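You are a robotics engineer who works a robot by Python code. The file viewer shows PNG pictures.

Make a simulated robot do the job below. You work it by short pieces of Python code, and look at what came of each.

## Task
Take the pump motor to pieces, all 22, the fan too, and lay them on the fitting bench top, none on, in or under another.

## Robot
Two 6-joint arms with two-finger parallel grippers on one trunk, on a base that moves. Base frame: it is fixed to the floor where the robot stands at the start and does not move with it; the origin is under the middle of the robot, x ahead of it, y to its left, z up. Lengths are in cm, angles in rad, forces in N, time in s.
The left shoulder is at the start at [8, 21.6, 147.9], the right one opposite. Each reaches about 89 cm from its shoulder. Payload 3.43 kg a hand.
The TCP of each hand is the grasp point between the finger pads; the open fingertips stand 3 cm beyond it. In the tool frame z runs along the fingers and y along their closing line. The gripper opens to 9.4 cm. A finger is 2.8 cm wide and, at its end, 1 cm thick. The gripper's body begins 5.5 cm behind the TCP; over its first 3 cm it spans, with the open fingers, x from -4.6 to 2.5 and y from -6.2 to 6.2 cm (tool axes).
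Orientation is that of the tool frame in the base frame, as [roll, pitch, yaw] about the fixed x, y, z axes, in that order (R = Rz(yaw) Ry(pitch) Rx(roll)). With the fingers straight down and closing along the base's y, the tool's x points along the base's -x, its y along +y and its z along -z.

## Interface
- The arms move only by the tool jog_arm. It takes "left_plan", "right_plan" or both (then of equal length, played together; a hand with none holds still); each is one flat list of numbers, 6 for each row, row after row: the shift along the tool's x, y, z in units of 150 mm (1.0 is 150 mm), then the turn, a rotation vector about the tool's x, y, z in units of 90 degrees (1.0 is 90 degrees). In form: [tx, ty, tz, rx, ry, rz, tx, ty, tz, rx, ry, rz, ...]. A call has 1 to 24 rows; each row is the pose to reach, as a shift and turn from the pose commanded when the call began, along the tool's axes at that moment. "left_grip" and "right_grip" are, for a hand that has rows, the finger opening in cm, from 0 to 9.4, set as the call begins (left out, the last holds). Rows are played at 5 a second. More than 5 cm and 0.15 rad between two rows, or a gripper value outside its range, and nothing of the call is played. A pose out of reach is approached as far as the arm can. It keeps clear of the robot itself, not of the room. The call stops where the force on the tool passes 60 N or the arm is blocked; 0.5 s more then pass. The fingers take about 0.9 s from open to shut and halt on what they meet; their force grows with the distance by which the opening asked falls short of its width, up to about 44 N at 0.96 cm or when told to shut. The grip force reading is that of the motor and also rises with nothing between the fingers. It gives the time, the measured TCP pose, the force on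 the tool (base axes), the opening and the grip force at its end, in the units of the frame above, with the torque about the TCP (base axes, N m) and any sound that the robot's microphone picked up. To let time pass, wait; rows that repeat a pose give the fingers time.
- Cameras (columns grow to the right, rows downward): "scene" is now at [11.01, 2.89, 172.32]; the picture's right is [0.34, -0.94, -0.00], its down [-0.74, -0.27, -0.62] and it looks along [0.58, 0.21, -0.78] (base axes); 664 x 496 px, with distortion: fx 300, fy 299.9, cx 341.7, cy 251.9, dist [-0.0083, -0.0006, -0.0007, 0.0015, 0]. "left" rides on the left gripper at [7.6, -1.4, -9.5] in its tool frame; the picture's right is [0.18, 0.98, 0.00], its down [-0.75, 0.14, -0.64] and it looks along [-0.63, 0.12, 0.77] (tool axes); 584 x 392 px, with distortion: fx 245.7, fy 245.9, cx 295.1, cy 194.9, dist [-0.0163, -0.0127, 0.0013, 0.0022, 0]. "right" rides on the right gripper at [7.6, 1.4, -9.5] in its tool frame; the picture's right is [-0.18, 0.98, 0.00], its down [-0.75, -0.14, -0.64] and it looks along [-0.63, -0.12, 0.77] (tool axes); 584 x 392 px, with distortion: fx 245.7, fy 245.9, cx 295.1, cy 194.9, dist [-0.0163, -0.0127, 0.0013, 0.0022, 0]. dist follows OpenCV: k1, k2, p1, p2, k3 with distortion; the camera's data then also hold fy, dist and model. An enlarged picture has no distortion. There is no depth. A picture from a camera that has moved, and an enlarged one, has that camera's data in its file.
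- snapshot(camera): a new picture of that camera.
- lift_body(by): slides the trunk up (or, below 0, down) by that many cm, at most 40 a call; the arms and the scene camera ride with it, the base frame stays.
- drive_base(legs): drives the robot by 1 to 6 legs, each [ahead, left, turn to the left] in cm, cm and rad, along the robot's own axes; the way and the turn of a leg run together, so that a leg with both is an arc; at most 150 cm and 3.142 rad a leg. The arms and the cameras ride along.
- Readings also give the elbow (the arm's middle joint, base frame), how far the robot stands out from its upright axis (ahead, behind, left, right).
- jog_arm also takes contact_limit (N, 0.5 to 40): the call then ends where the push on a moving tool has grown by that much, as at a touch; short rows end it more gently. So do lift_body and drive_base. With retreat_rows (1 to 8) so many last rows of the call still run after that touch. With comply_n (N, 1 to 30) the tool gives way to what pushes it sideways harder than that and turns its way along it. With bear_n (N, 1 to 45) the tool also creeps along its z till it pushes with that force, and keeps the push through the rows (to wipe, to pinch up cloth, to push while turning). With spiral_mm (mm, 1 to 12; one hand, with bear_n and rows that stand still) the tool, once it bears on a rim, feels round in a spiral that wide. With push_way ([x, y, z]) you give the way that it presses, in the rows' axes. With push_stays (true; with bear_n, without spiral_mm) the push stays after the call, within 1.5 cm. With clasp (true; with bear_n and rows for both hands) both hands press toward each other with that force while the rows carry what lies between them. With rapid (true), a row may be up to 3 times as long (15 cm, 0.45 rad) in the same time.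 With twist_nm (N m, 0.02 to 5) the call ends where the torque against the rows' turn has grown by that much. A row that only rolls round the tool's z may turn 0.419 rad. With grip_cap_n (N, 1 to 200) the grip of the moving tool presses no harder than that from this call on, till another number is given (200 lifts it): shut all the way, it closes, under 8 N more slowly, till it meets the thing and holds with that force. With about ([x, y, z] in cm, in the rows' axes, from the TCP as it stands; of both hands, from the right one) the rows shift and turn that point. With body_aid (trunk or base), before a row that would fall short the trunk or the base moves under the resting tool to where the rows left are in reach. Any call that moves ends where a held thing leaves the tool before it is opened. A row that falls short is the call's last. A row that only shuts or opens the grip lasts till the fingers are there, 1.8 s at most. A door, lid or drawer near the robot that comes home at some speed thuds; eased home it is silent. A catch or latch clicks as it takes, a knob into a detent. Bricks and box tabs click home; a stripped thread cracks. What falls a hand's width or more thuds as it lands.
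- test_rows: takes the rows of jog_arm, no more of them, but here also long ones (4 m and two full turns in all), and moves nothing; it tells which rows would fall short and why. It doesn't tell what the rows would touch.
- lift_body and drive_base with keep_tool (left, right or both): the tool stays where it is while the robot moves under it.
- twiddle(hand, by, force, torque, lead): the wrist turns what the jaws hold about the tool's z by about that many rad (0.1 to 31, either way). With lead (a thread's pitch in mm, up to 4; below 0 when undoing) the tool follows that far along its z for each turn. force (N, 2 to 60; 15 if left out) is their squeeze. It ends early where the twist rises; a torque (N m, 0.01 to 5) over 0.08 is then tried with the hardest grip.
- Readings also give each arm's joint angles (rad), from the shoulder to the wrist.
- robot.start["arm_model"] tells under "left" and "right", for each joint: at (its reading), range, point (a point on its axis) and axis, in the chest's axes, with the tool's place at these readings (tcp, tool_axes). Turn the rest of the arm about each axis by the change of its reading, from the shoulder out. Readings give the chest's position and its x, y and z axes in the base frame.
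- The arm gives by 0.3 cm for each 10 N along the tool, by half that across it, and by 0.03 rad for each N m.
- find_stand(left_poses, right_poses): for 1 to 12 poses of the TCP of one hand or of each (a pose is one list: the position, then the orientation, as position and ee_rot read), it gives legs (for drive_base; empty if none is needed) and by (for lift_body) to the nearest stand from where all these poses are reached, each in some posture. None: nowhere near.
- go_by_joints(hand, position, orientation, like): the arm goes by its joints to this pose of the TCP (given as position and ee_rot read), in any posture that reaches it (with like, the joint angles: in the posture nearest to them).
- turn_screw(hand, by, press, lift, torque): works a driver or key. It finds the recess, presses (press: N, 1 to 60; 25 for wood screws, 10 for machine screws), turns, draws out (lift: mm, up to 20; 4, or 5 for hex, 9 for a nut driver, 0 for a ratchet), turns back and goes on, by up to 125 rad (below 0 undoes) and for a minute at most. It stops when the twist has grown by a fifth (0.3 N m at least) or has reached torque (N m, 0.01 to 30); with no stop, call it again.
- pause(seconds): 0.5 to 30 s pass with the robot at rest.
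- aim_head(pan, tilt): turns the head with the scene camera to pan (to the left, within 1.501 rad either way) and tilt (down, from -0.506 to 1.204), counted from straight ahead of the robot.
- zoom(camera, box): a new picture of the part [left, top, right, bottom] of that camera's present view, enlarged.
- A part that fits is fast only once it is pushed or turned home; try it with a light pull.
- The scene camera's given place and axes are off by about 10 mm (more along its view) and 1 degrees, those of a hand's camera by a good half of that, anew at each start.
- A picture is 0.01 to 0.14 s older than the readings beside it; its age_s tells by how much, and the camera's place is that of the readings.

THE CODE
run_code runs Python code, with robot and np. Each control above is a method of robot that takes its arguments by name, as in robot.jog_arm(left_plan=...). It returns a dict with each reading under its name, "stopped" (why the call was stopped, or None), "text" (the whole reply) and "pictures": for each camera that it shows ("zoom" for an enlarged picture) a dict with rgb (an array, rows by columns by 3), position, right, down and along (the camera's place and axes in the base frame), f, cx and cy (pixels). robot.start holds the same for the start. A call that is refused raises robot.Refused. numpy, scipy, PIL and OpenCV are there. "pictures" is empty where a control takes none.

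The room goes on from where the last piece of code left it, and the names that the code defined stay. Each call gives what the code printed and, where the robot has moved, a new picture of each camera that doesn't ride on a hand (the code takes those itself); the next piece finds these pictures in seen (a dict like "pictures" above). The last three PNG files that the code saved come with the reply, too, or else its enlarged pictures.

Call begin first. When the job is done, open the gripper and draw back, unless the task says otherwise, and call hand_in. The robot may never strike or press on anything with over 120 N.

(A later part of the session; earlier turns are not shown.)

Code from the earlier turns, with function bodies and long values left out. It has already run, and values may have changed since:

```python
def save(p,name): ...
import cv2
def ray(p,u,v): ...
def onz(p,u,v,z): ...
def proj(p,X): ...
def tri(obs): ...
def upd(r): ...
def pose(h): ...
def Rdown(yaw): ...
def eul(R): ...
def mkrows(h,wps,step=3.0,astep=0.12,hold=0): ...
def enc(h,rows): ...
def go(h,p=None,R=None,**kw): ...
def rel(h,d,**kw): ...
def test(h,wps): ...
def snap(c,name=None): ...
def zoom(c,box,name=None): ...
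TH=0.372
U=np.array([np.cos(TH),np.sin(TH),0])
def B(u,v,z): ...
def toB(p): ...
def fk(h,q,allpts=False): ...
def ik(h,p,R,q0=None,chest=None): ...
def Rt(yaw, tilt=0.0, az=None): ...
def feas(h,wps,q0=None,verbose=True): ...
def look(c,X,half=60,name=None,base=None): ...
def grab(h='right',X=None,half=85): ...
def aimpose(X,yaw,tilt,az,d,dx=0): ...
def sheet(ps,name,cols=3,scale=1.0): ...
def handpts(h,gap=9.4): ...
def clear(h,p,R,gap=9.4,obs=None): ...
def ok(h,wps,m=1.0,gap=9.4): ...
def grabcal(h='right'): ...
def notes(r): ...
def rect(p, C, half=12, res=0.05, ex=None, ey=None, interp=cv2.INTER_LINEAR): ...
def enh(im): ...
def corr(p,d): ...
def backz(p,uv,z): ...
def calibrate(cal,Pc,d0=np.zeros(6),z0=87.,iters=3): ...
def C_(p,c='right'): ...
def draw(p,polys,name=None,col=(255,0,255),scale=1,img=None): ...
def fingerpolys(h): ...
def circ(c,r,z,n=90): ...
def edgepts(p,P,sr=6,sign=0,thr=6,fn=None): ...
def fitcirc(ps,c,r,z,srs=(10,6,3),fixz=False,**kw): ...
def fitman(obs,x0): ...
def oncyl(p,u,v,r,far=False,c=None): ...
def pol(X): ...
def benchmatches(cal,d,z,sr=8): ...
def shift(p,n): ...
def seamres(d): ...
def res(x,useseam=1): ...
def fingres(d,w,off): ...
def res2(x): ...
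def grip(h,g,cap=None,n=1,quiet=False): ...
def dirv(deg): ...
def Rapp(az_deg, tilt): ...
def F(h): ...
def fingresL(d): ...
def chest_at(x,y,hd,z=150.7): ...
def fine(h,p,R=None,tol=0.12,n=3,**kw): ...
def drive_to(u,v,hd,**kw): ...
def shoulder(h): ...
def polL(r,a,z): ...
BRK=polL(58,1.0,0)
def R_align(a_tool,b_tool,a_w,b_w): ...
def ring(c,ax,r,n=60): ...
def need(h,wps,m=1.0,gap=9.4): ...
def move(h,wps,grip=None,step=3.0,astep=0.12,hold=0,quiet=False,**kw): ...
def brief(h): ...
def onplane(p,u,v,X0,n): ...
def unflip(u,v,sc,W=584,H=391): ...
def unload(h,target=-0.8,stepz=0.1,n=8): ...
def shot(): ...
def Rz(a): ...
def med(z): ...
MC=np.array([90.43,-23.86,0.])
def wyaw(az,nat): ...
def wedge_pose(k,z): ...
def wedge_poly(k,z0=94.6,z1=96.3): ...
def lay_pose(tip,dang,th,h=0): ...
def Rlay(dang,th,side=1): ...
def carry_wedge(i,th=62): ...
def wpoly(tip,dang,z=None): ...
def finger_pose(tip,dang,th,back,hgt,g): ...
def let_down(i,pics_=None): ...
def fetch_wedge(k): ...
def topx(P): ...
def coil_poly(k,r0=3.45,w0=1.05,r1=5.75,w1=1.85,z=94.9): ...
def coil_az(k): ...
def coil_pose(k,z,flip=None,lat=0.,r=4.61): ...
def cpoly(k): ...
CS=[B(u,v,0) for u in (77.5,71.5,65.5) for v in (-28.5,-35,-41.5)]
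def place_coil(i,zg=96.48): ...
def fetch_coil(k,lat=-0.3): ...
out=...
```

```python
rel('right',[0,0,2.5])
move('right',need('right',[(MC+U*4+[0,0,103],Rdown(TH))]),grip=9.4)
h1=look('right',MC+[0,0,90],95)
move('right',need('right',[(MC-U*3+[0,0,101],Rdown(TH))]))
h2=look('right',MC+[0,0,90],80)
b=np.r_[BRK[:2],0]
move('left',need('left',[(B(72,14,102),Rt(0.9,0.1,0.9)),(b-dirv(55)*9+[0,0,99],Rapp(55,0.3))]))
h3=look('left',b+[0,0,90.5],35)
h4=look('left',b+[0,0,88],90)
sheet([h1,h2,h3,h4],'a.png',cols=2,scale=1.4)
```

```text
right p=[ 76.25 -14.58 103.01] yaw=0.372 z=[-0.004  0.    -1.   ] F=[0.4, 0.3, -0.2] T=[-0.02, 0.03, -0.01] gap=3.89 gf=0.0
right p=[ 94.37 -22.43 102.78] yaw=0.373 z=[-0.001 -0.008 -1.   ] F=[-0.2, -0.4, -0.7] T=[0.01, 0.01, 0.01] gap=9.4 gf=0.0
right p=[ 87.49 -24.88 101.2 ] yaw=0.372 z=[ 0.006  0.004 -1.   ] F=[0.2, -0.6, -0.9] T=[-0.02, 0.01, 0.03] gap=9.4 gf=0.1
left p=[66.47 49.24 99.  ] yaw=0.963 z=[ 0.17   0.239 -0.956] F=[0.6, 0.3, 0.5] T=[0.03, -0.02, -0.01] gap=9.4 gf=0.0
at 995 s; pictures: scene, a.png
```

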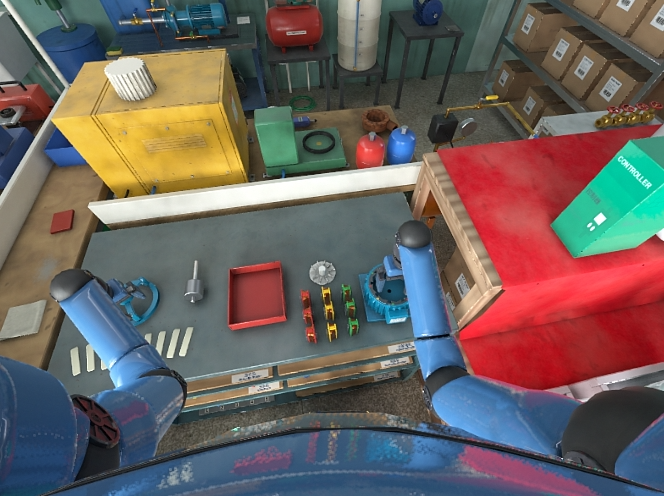

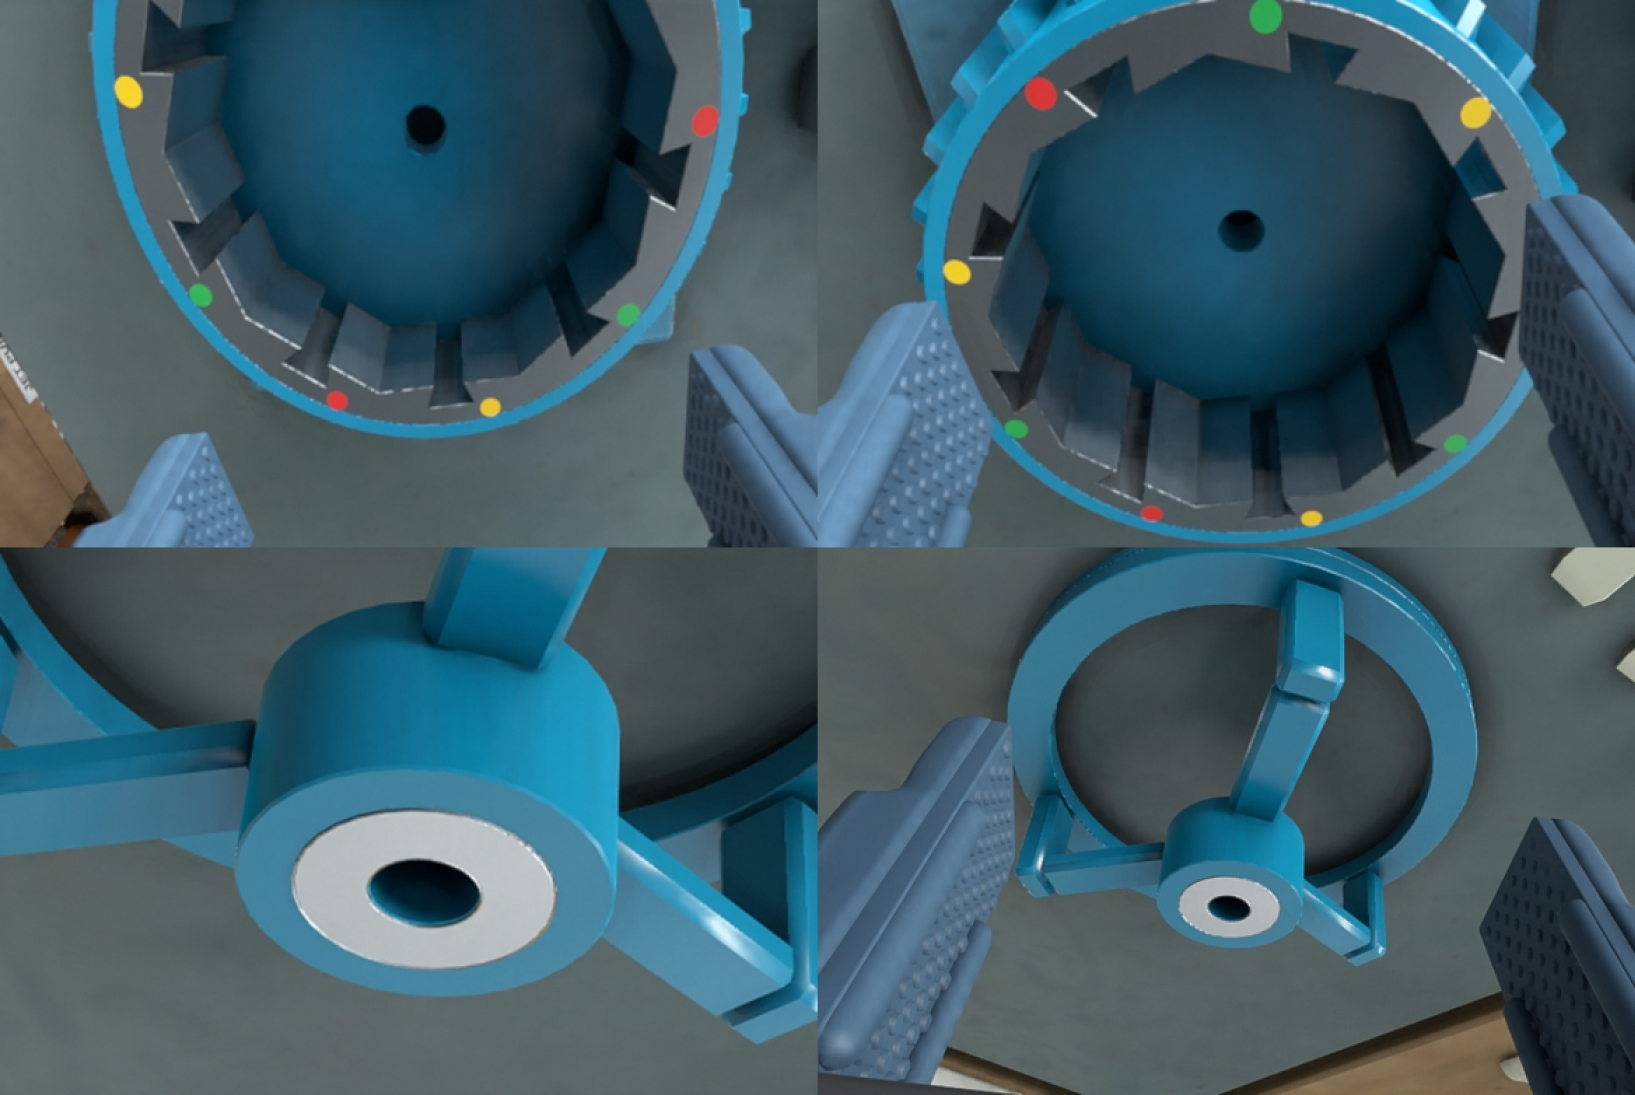

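```python
rel('left',[0,0,4.5]); rel('right',[0,0,2.5])
move('left',need('left',[(B(70,12,103.5),Rt(0.7,0.1,0.7)),(B(54,-4,102.5),Rdown(0.2))],m=3))
move('right',need('right',[(B(53,-54,102.5),Rdown(0.2))],m=3))
drive_to(14,-27,0.3)
upd(robot.aim_head(pan=0.2,tilt=0.9))
f0=snap('scene'); upd(robot.pause(seconds=15))
za=look('scene',B(75,-43,87),55,'a.png'); zb=look('scene',B(80,16,86),70,'b.png')
f1_=snap('scene'); print(np.abs(cv2.GaussianBlur(f0['rgb'].astype(np.float32)-f1_['rgb'].astype(np.float32),(0,0),1.5)).max())
print(brief('left')); print(brief('right'))
```

```text
left p=[ 66.38  48.98 103.4 ] yaw=0.963 z=[ 0.173  0.243 -0.954] F=[1.2, -0.6, -0.6] T=[-0.04, -0.03, 0.03] gap=9.4 gf=0.0
right p=[ 87.51 -24.89 103.74] yaw=0.372 z=[ 0.005  0.004 -1.   ] F=[0.0, 0.0, -0.5] T=[0.01, 0.0, 0.03] gap=9.4 gf=0.1
  ! ["left hand out of reach, approached as far as the arm can: row 10 (row 10: the arm would meet the robot's body; short by 0.9 cm and 0.017 rad)"]
Traceback (most recent call last):
  File "code97", line 3, in <module>
    move('left',need('left',[(B(70,12,103.5),Rt(0.7,0.1,0.7)),(B(54,-4,102.5),Rdown(0.2))],m=3))
    ~~~~^^^^^^^^^^^^^^^^^^^^^^^^^^^^^^^^^^^^^^^^^^^^^^^^^^^^^^^^^^^^^^^^^^^^^^^^^^^^^^^^^^^^^^^^
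  File "code58", line 17, in move
    if any('would meet' in x for x in n): raise RuntimeError('self contact avoided')
                                          ^^^^^^^^^^^^^^^^^^^^^^^^^^^^^^^^^^^^^^^^^^
RuntimeError: self contact avoided
at 999 s; pictures: scene
```

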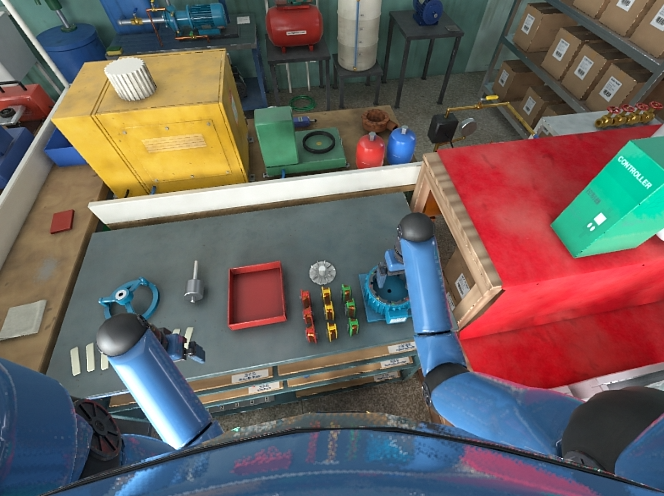

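```python
print(brief('left'))
move('left',need('left',[(B(62,-6,102.5),Rdown(0.2))],m=3))
move('right',need('right',[(B(62,-54,102.5),Rdown(0.2))],m=3))
drive_to(12,-28,0.25)
upd(robot.aim_head(pan=0.2,tilt=0.9))
f0=snap('scene'); upd(robot.pause(seconds=15))
za=look('scene',B(75,-43,87),50,'a.png'); zb=look('scene',B(80,16,86),65,'b.png')
f1_=snap('scene'); print(np.abs(cv2.GaussianBlur(f0['rgb'].astype(np.float32)-f1_['rgb'].astype(np.float32),(0,0),1.5)).max())
print(brief('left'),toB(pose('left')[0])); print(brief('right'),toB(pose('right')[0]))
```

```text
left p=[ 55.44  24.86 102.97] yaw=0.410 z=[ 0.029  0.025 -0.999] F=[-0.5, 0.2, -0.1] T=[0.0, -0.02, 0.03] gap=9.4 gf=0.0
left p=[ 59.99  16.59 102.46] yaw=0.196 z=[ 0.004  0.002 -1.   ] F=[0.0, 0.7, 0.4] T=[-0.01, -0.02, -0.02] gap=9.4 gf=0.0
right p=[ 77.39 -27.69 102.42] yaw=0.195 z=[ 0.001 -0.    -1.   ] F=[0.1, -0.6, 0.5] T=[-0.02, 0.03, -0.03] gap=9.4 gf=0.1
[-14.714725213922668, -0.1145299096415714, 0.05299999999999999] [] None [ 11.599 -28.13    0.   ] 0.251
37.829247
left p=[ 43.65  14.34 102.5 ] yaw=0.250 z=[ 0.003 -0.004 -1.   ] F=[0.3, 0.9, -0.2] T=[0.03, -0.01, 0.01] gap=9.4 gf=0.0 [ 45.877  -2.507 102.5  ]
right p=[ 63.34 -29.   102.52] yaw=0.248 z=[-0.001 -0.001 -1.   ] F=[0.3, 0.3, -0.1] T=[-0.03, 0.0, 0.01] gap=9.4 gf=0.0 [ 48.467 -50.039 102.52 ]
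at 1020 s; pictures: scene, a.png, b.png
```

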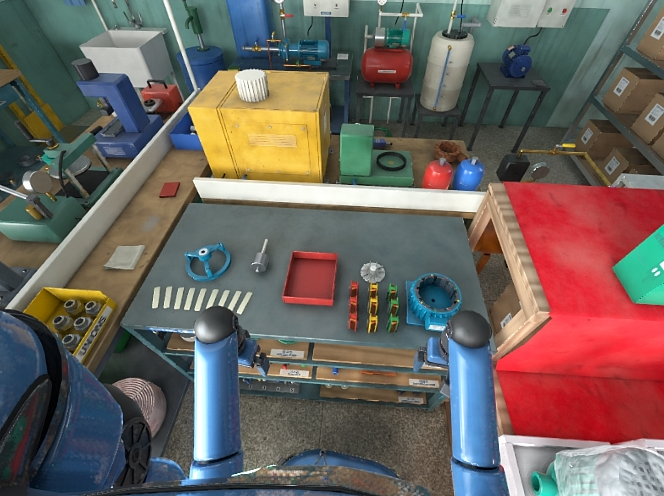

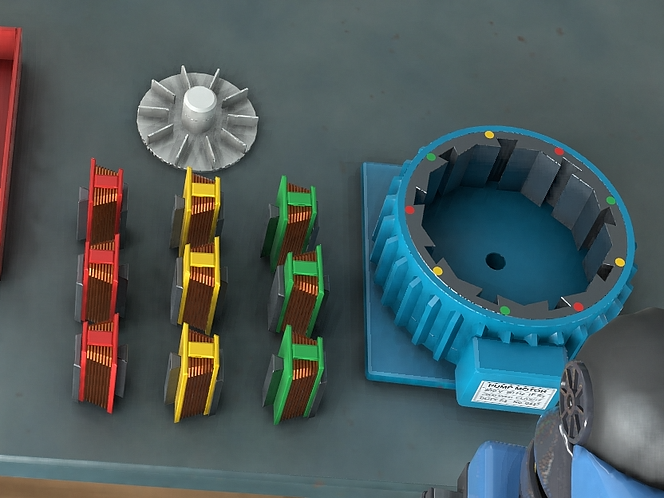

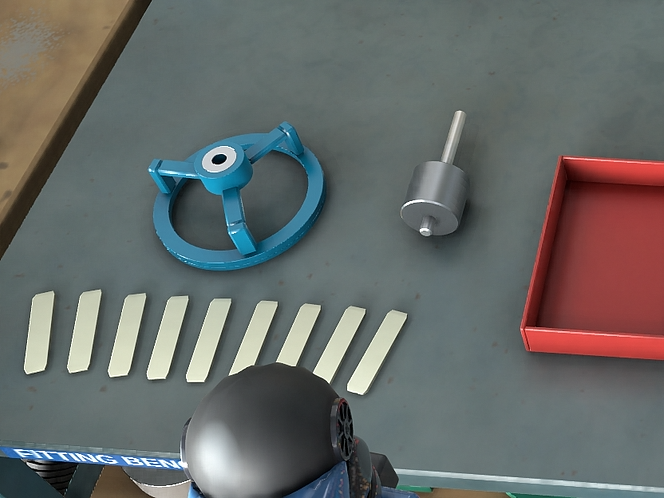

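```python
upd(robot.pause(seconds=20))
za2=look('scene',B(75,-43,87),50); zb2=look('scene',B(80,16,86),65); f2_=snap('scene')
d=lambda a,b: np.abs(cv2.GaussianBlur(a['rgb'].astype(np.float32)-b['rgb'].astype(np.float32),(0,0),1.5)).max(2)
print(d(za,za2).max(),d(zb,zb2).max(),d(f1_,f2_).max())
sheet([np.repeat(np.clip(x*6,0,255).astype(np.uint8)[...,None],3,2) for x in (d(f0,f1_),d(za,za2),d(zb,zb2))],'a.png',scale=0.7)
```

```text
13.351871 9.108159 11.420014
at 1040 s; pictures: scene, a.png
```

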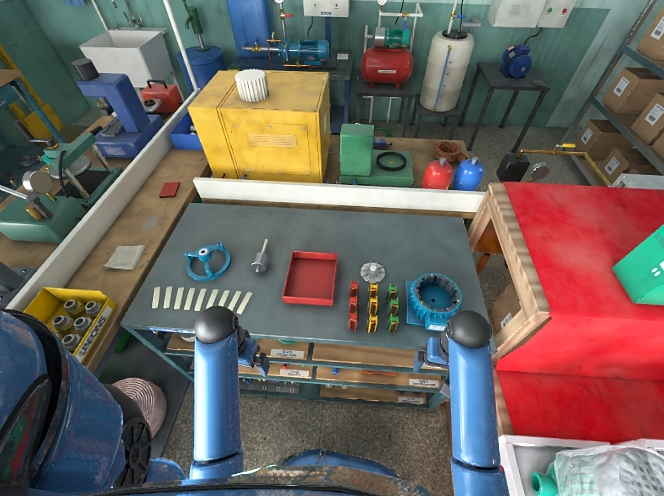

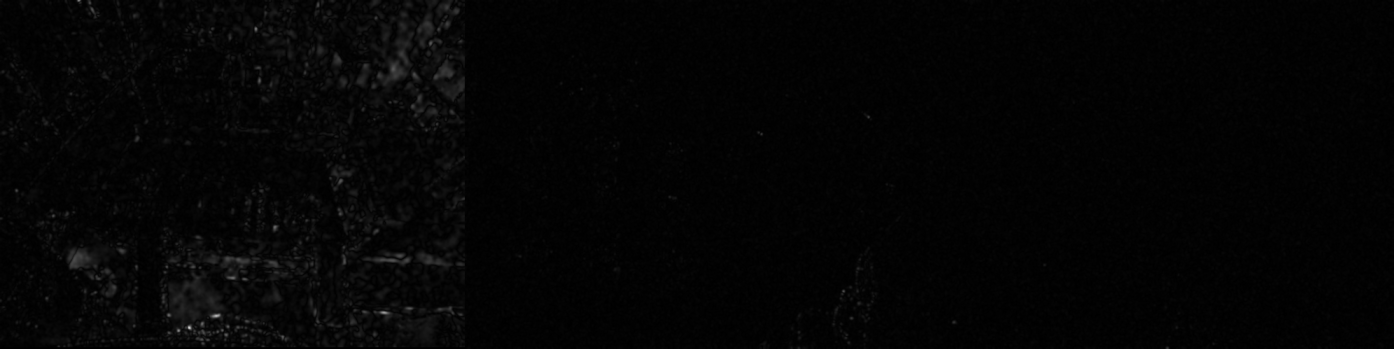

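Request:
hand_in()

```text
Handed in.
```

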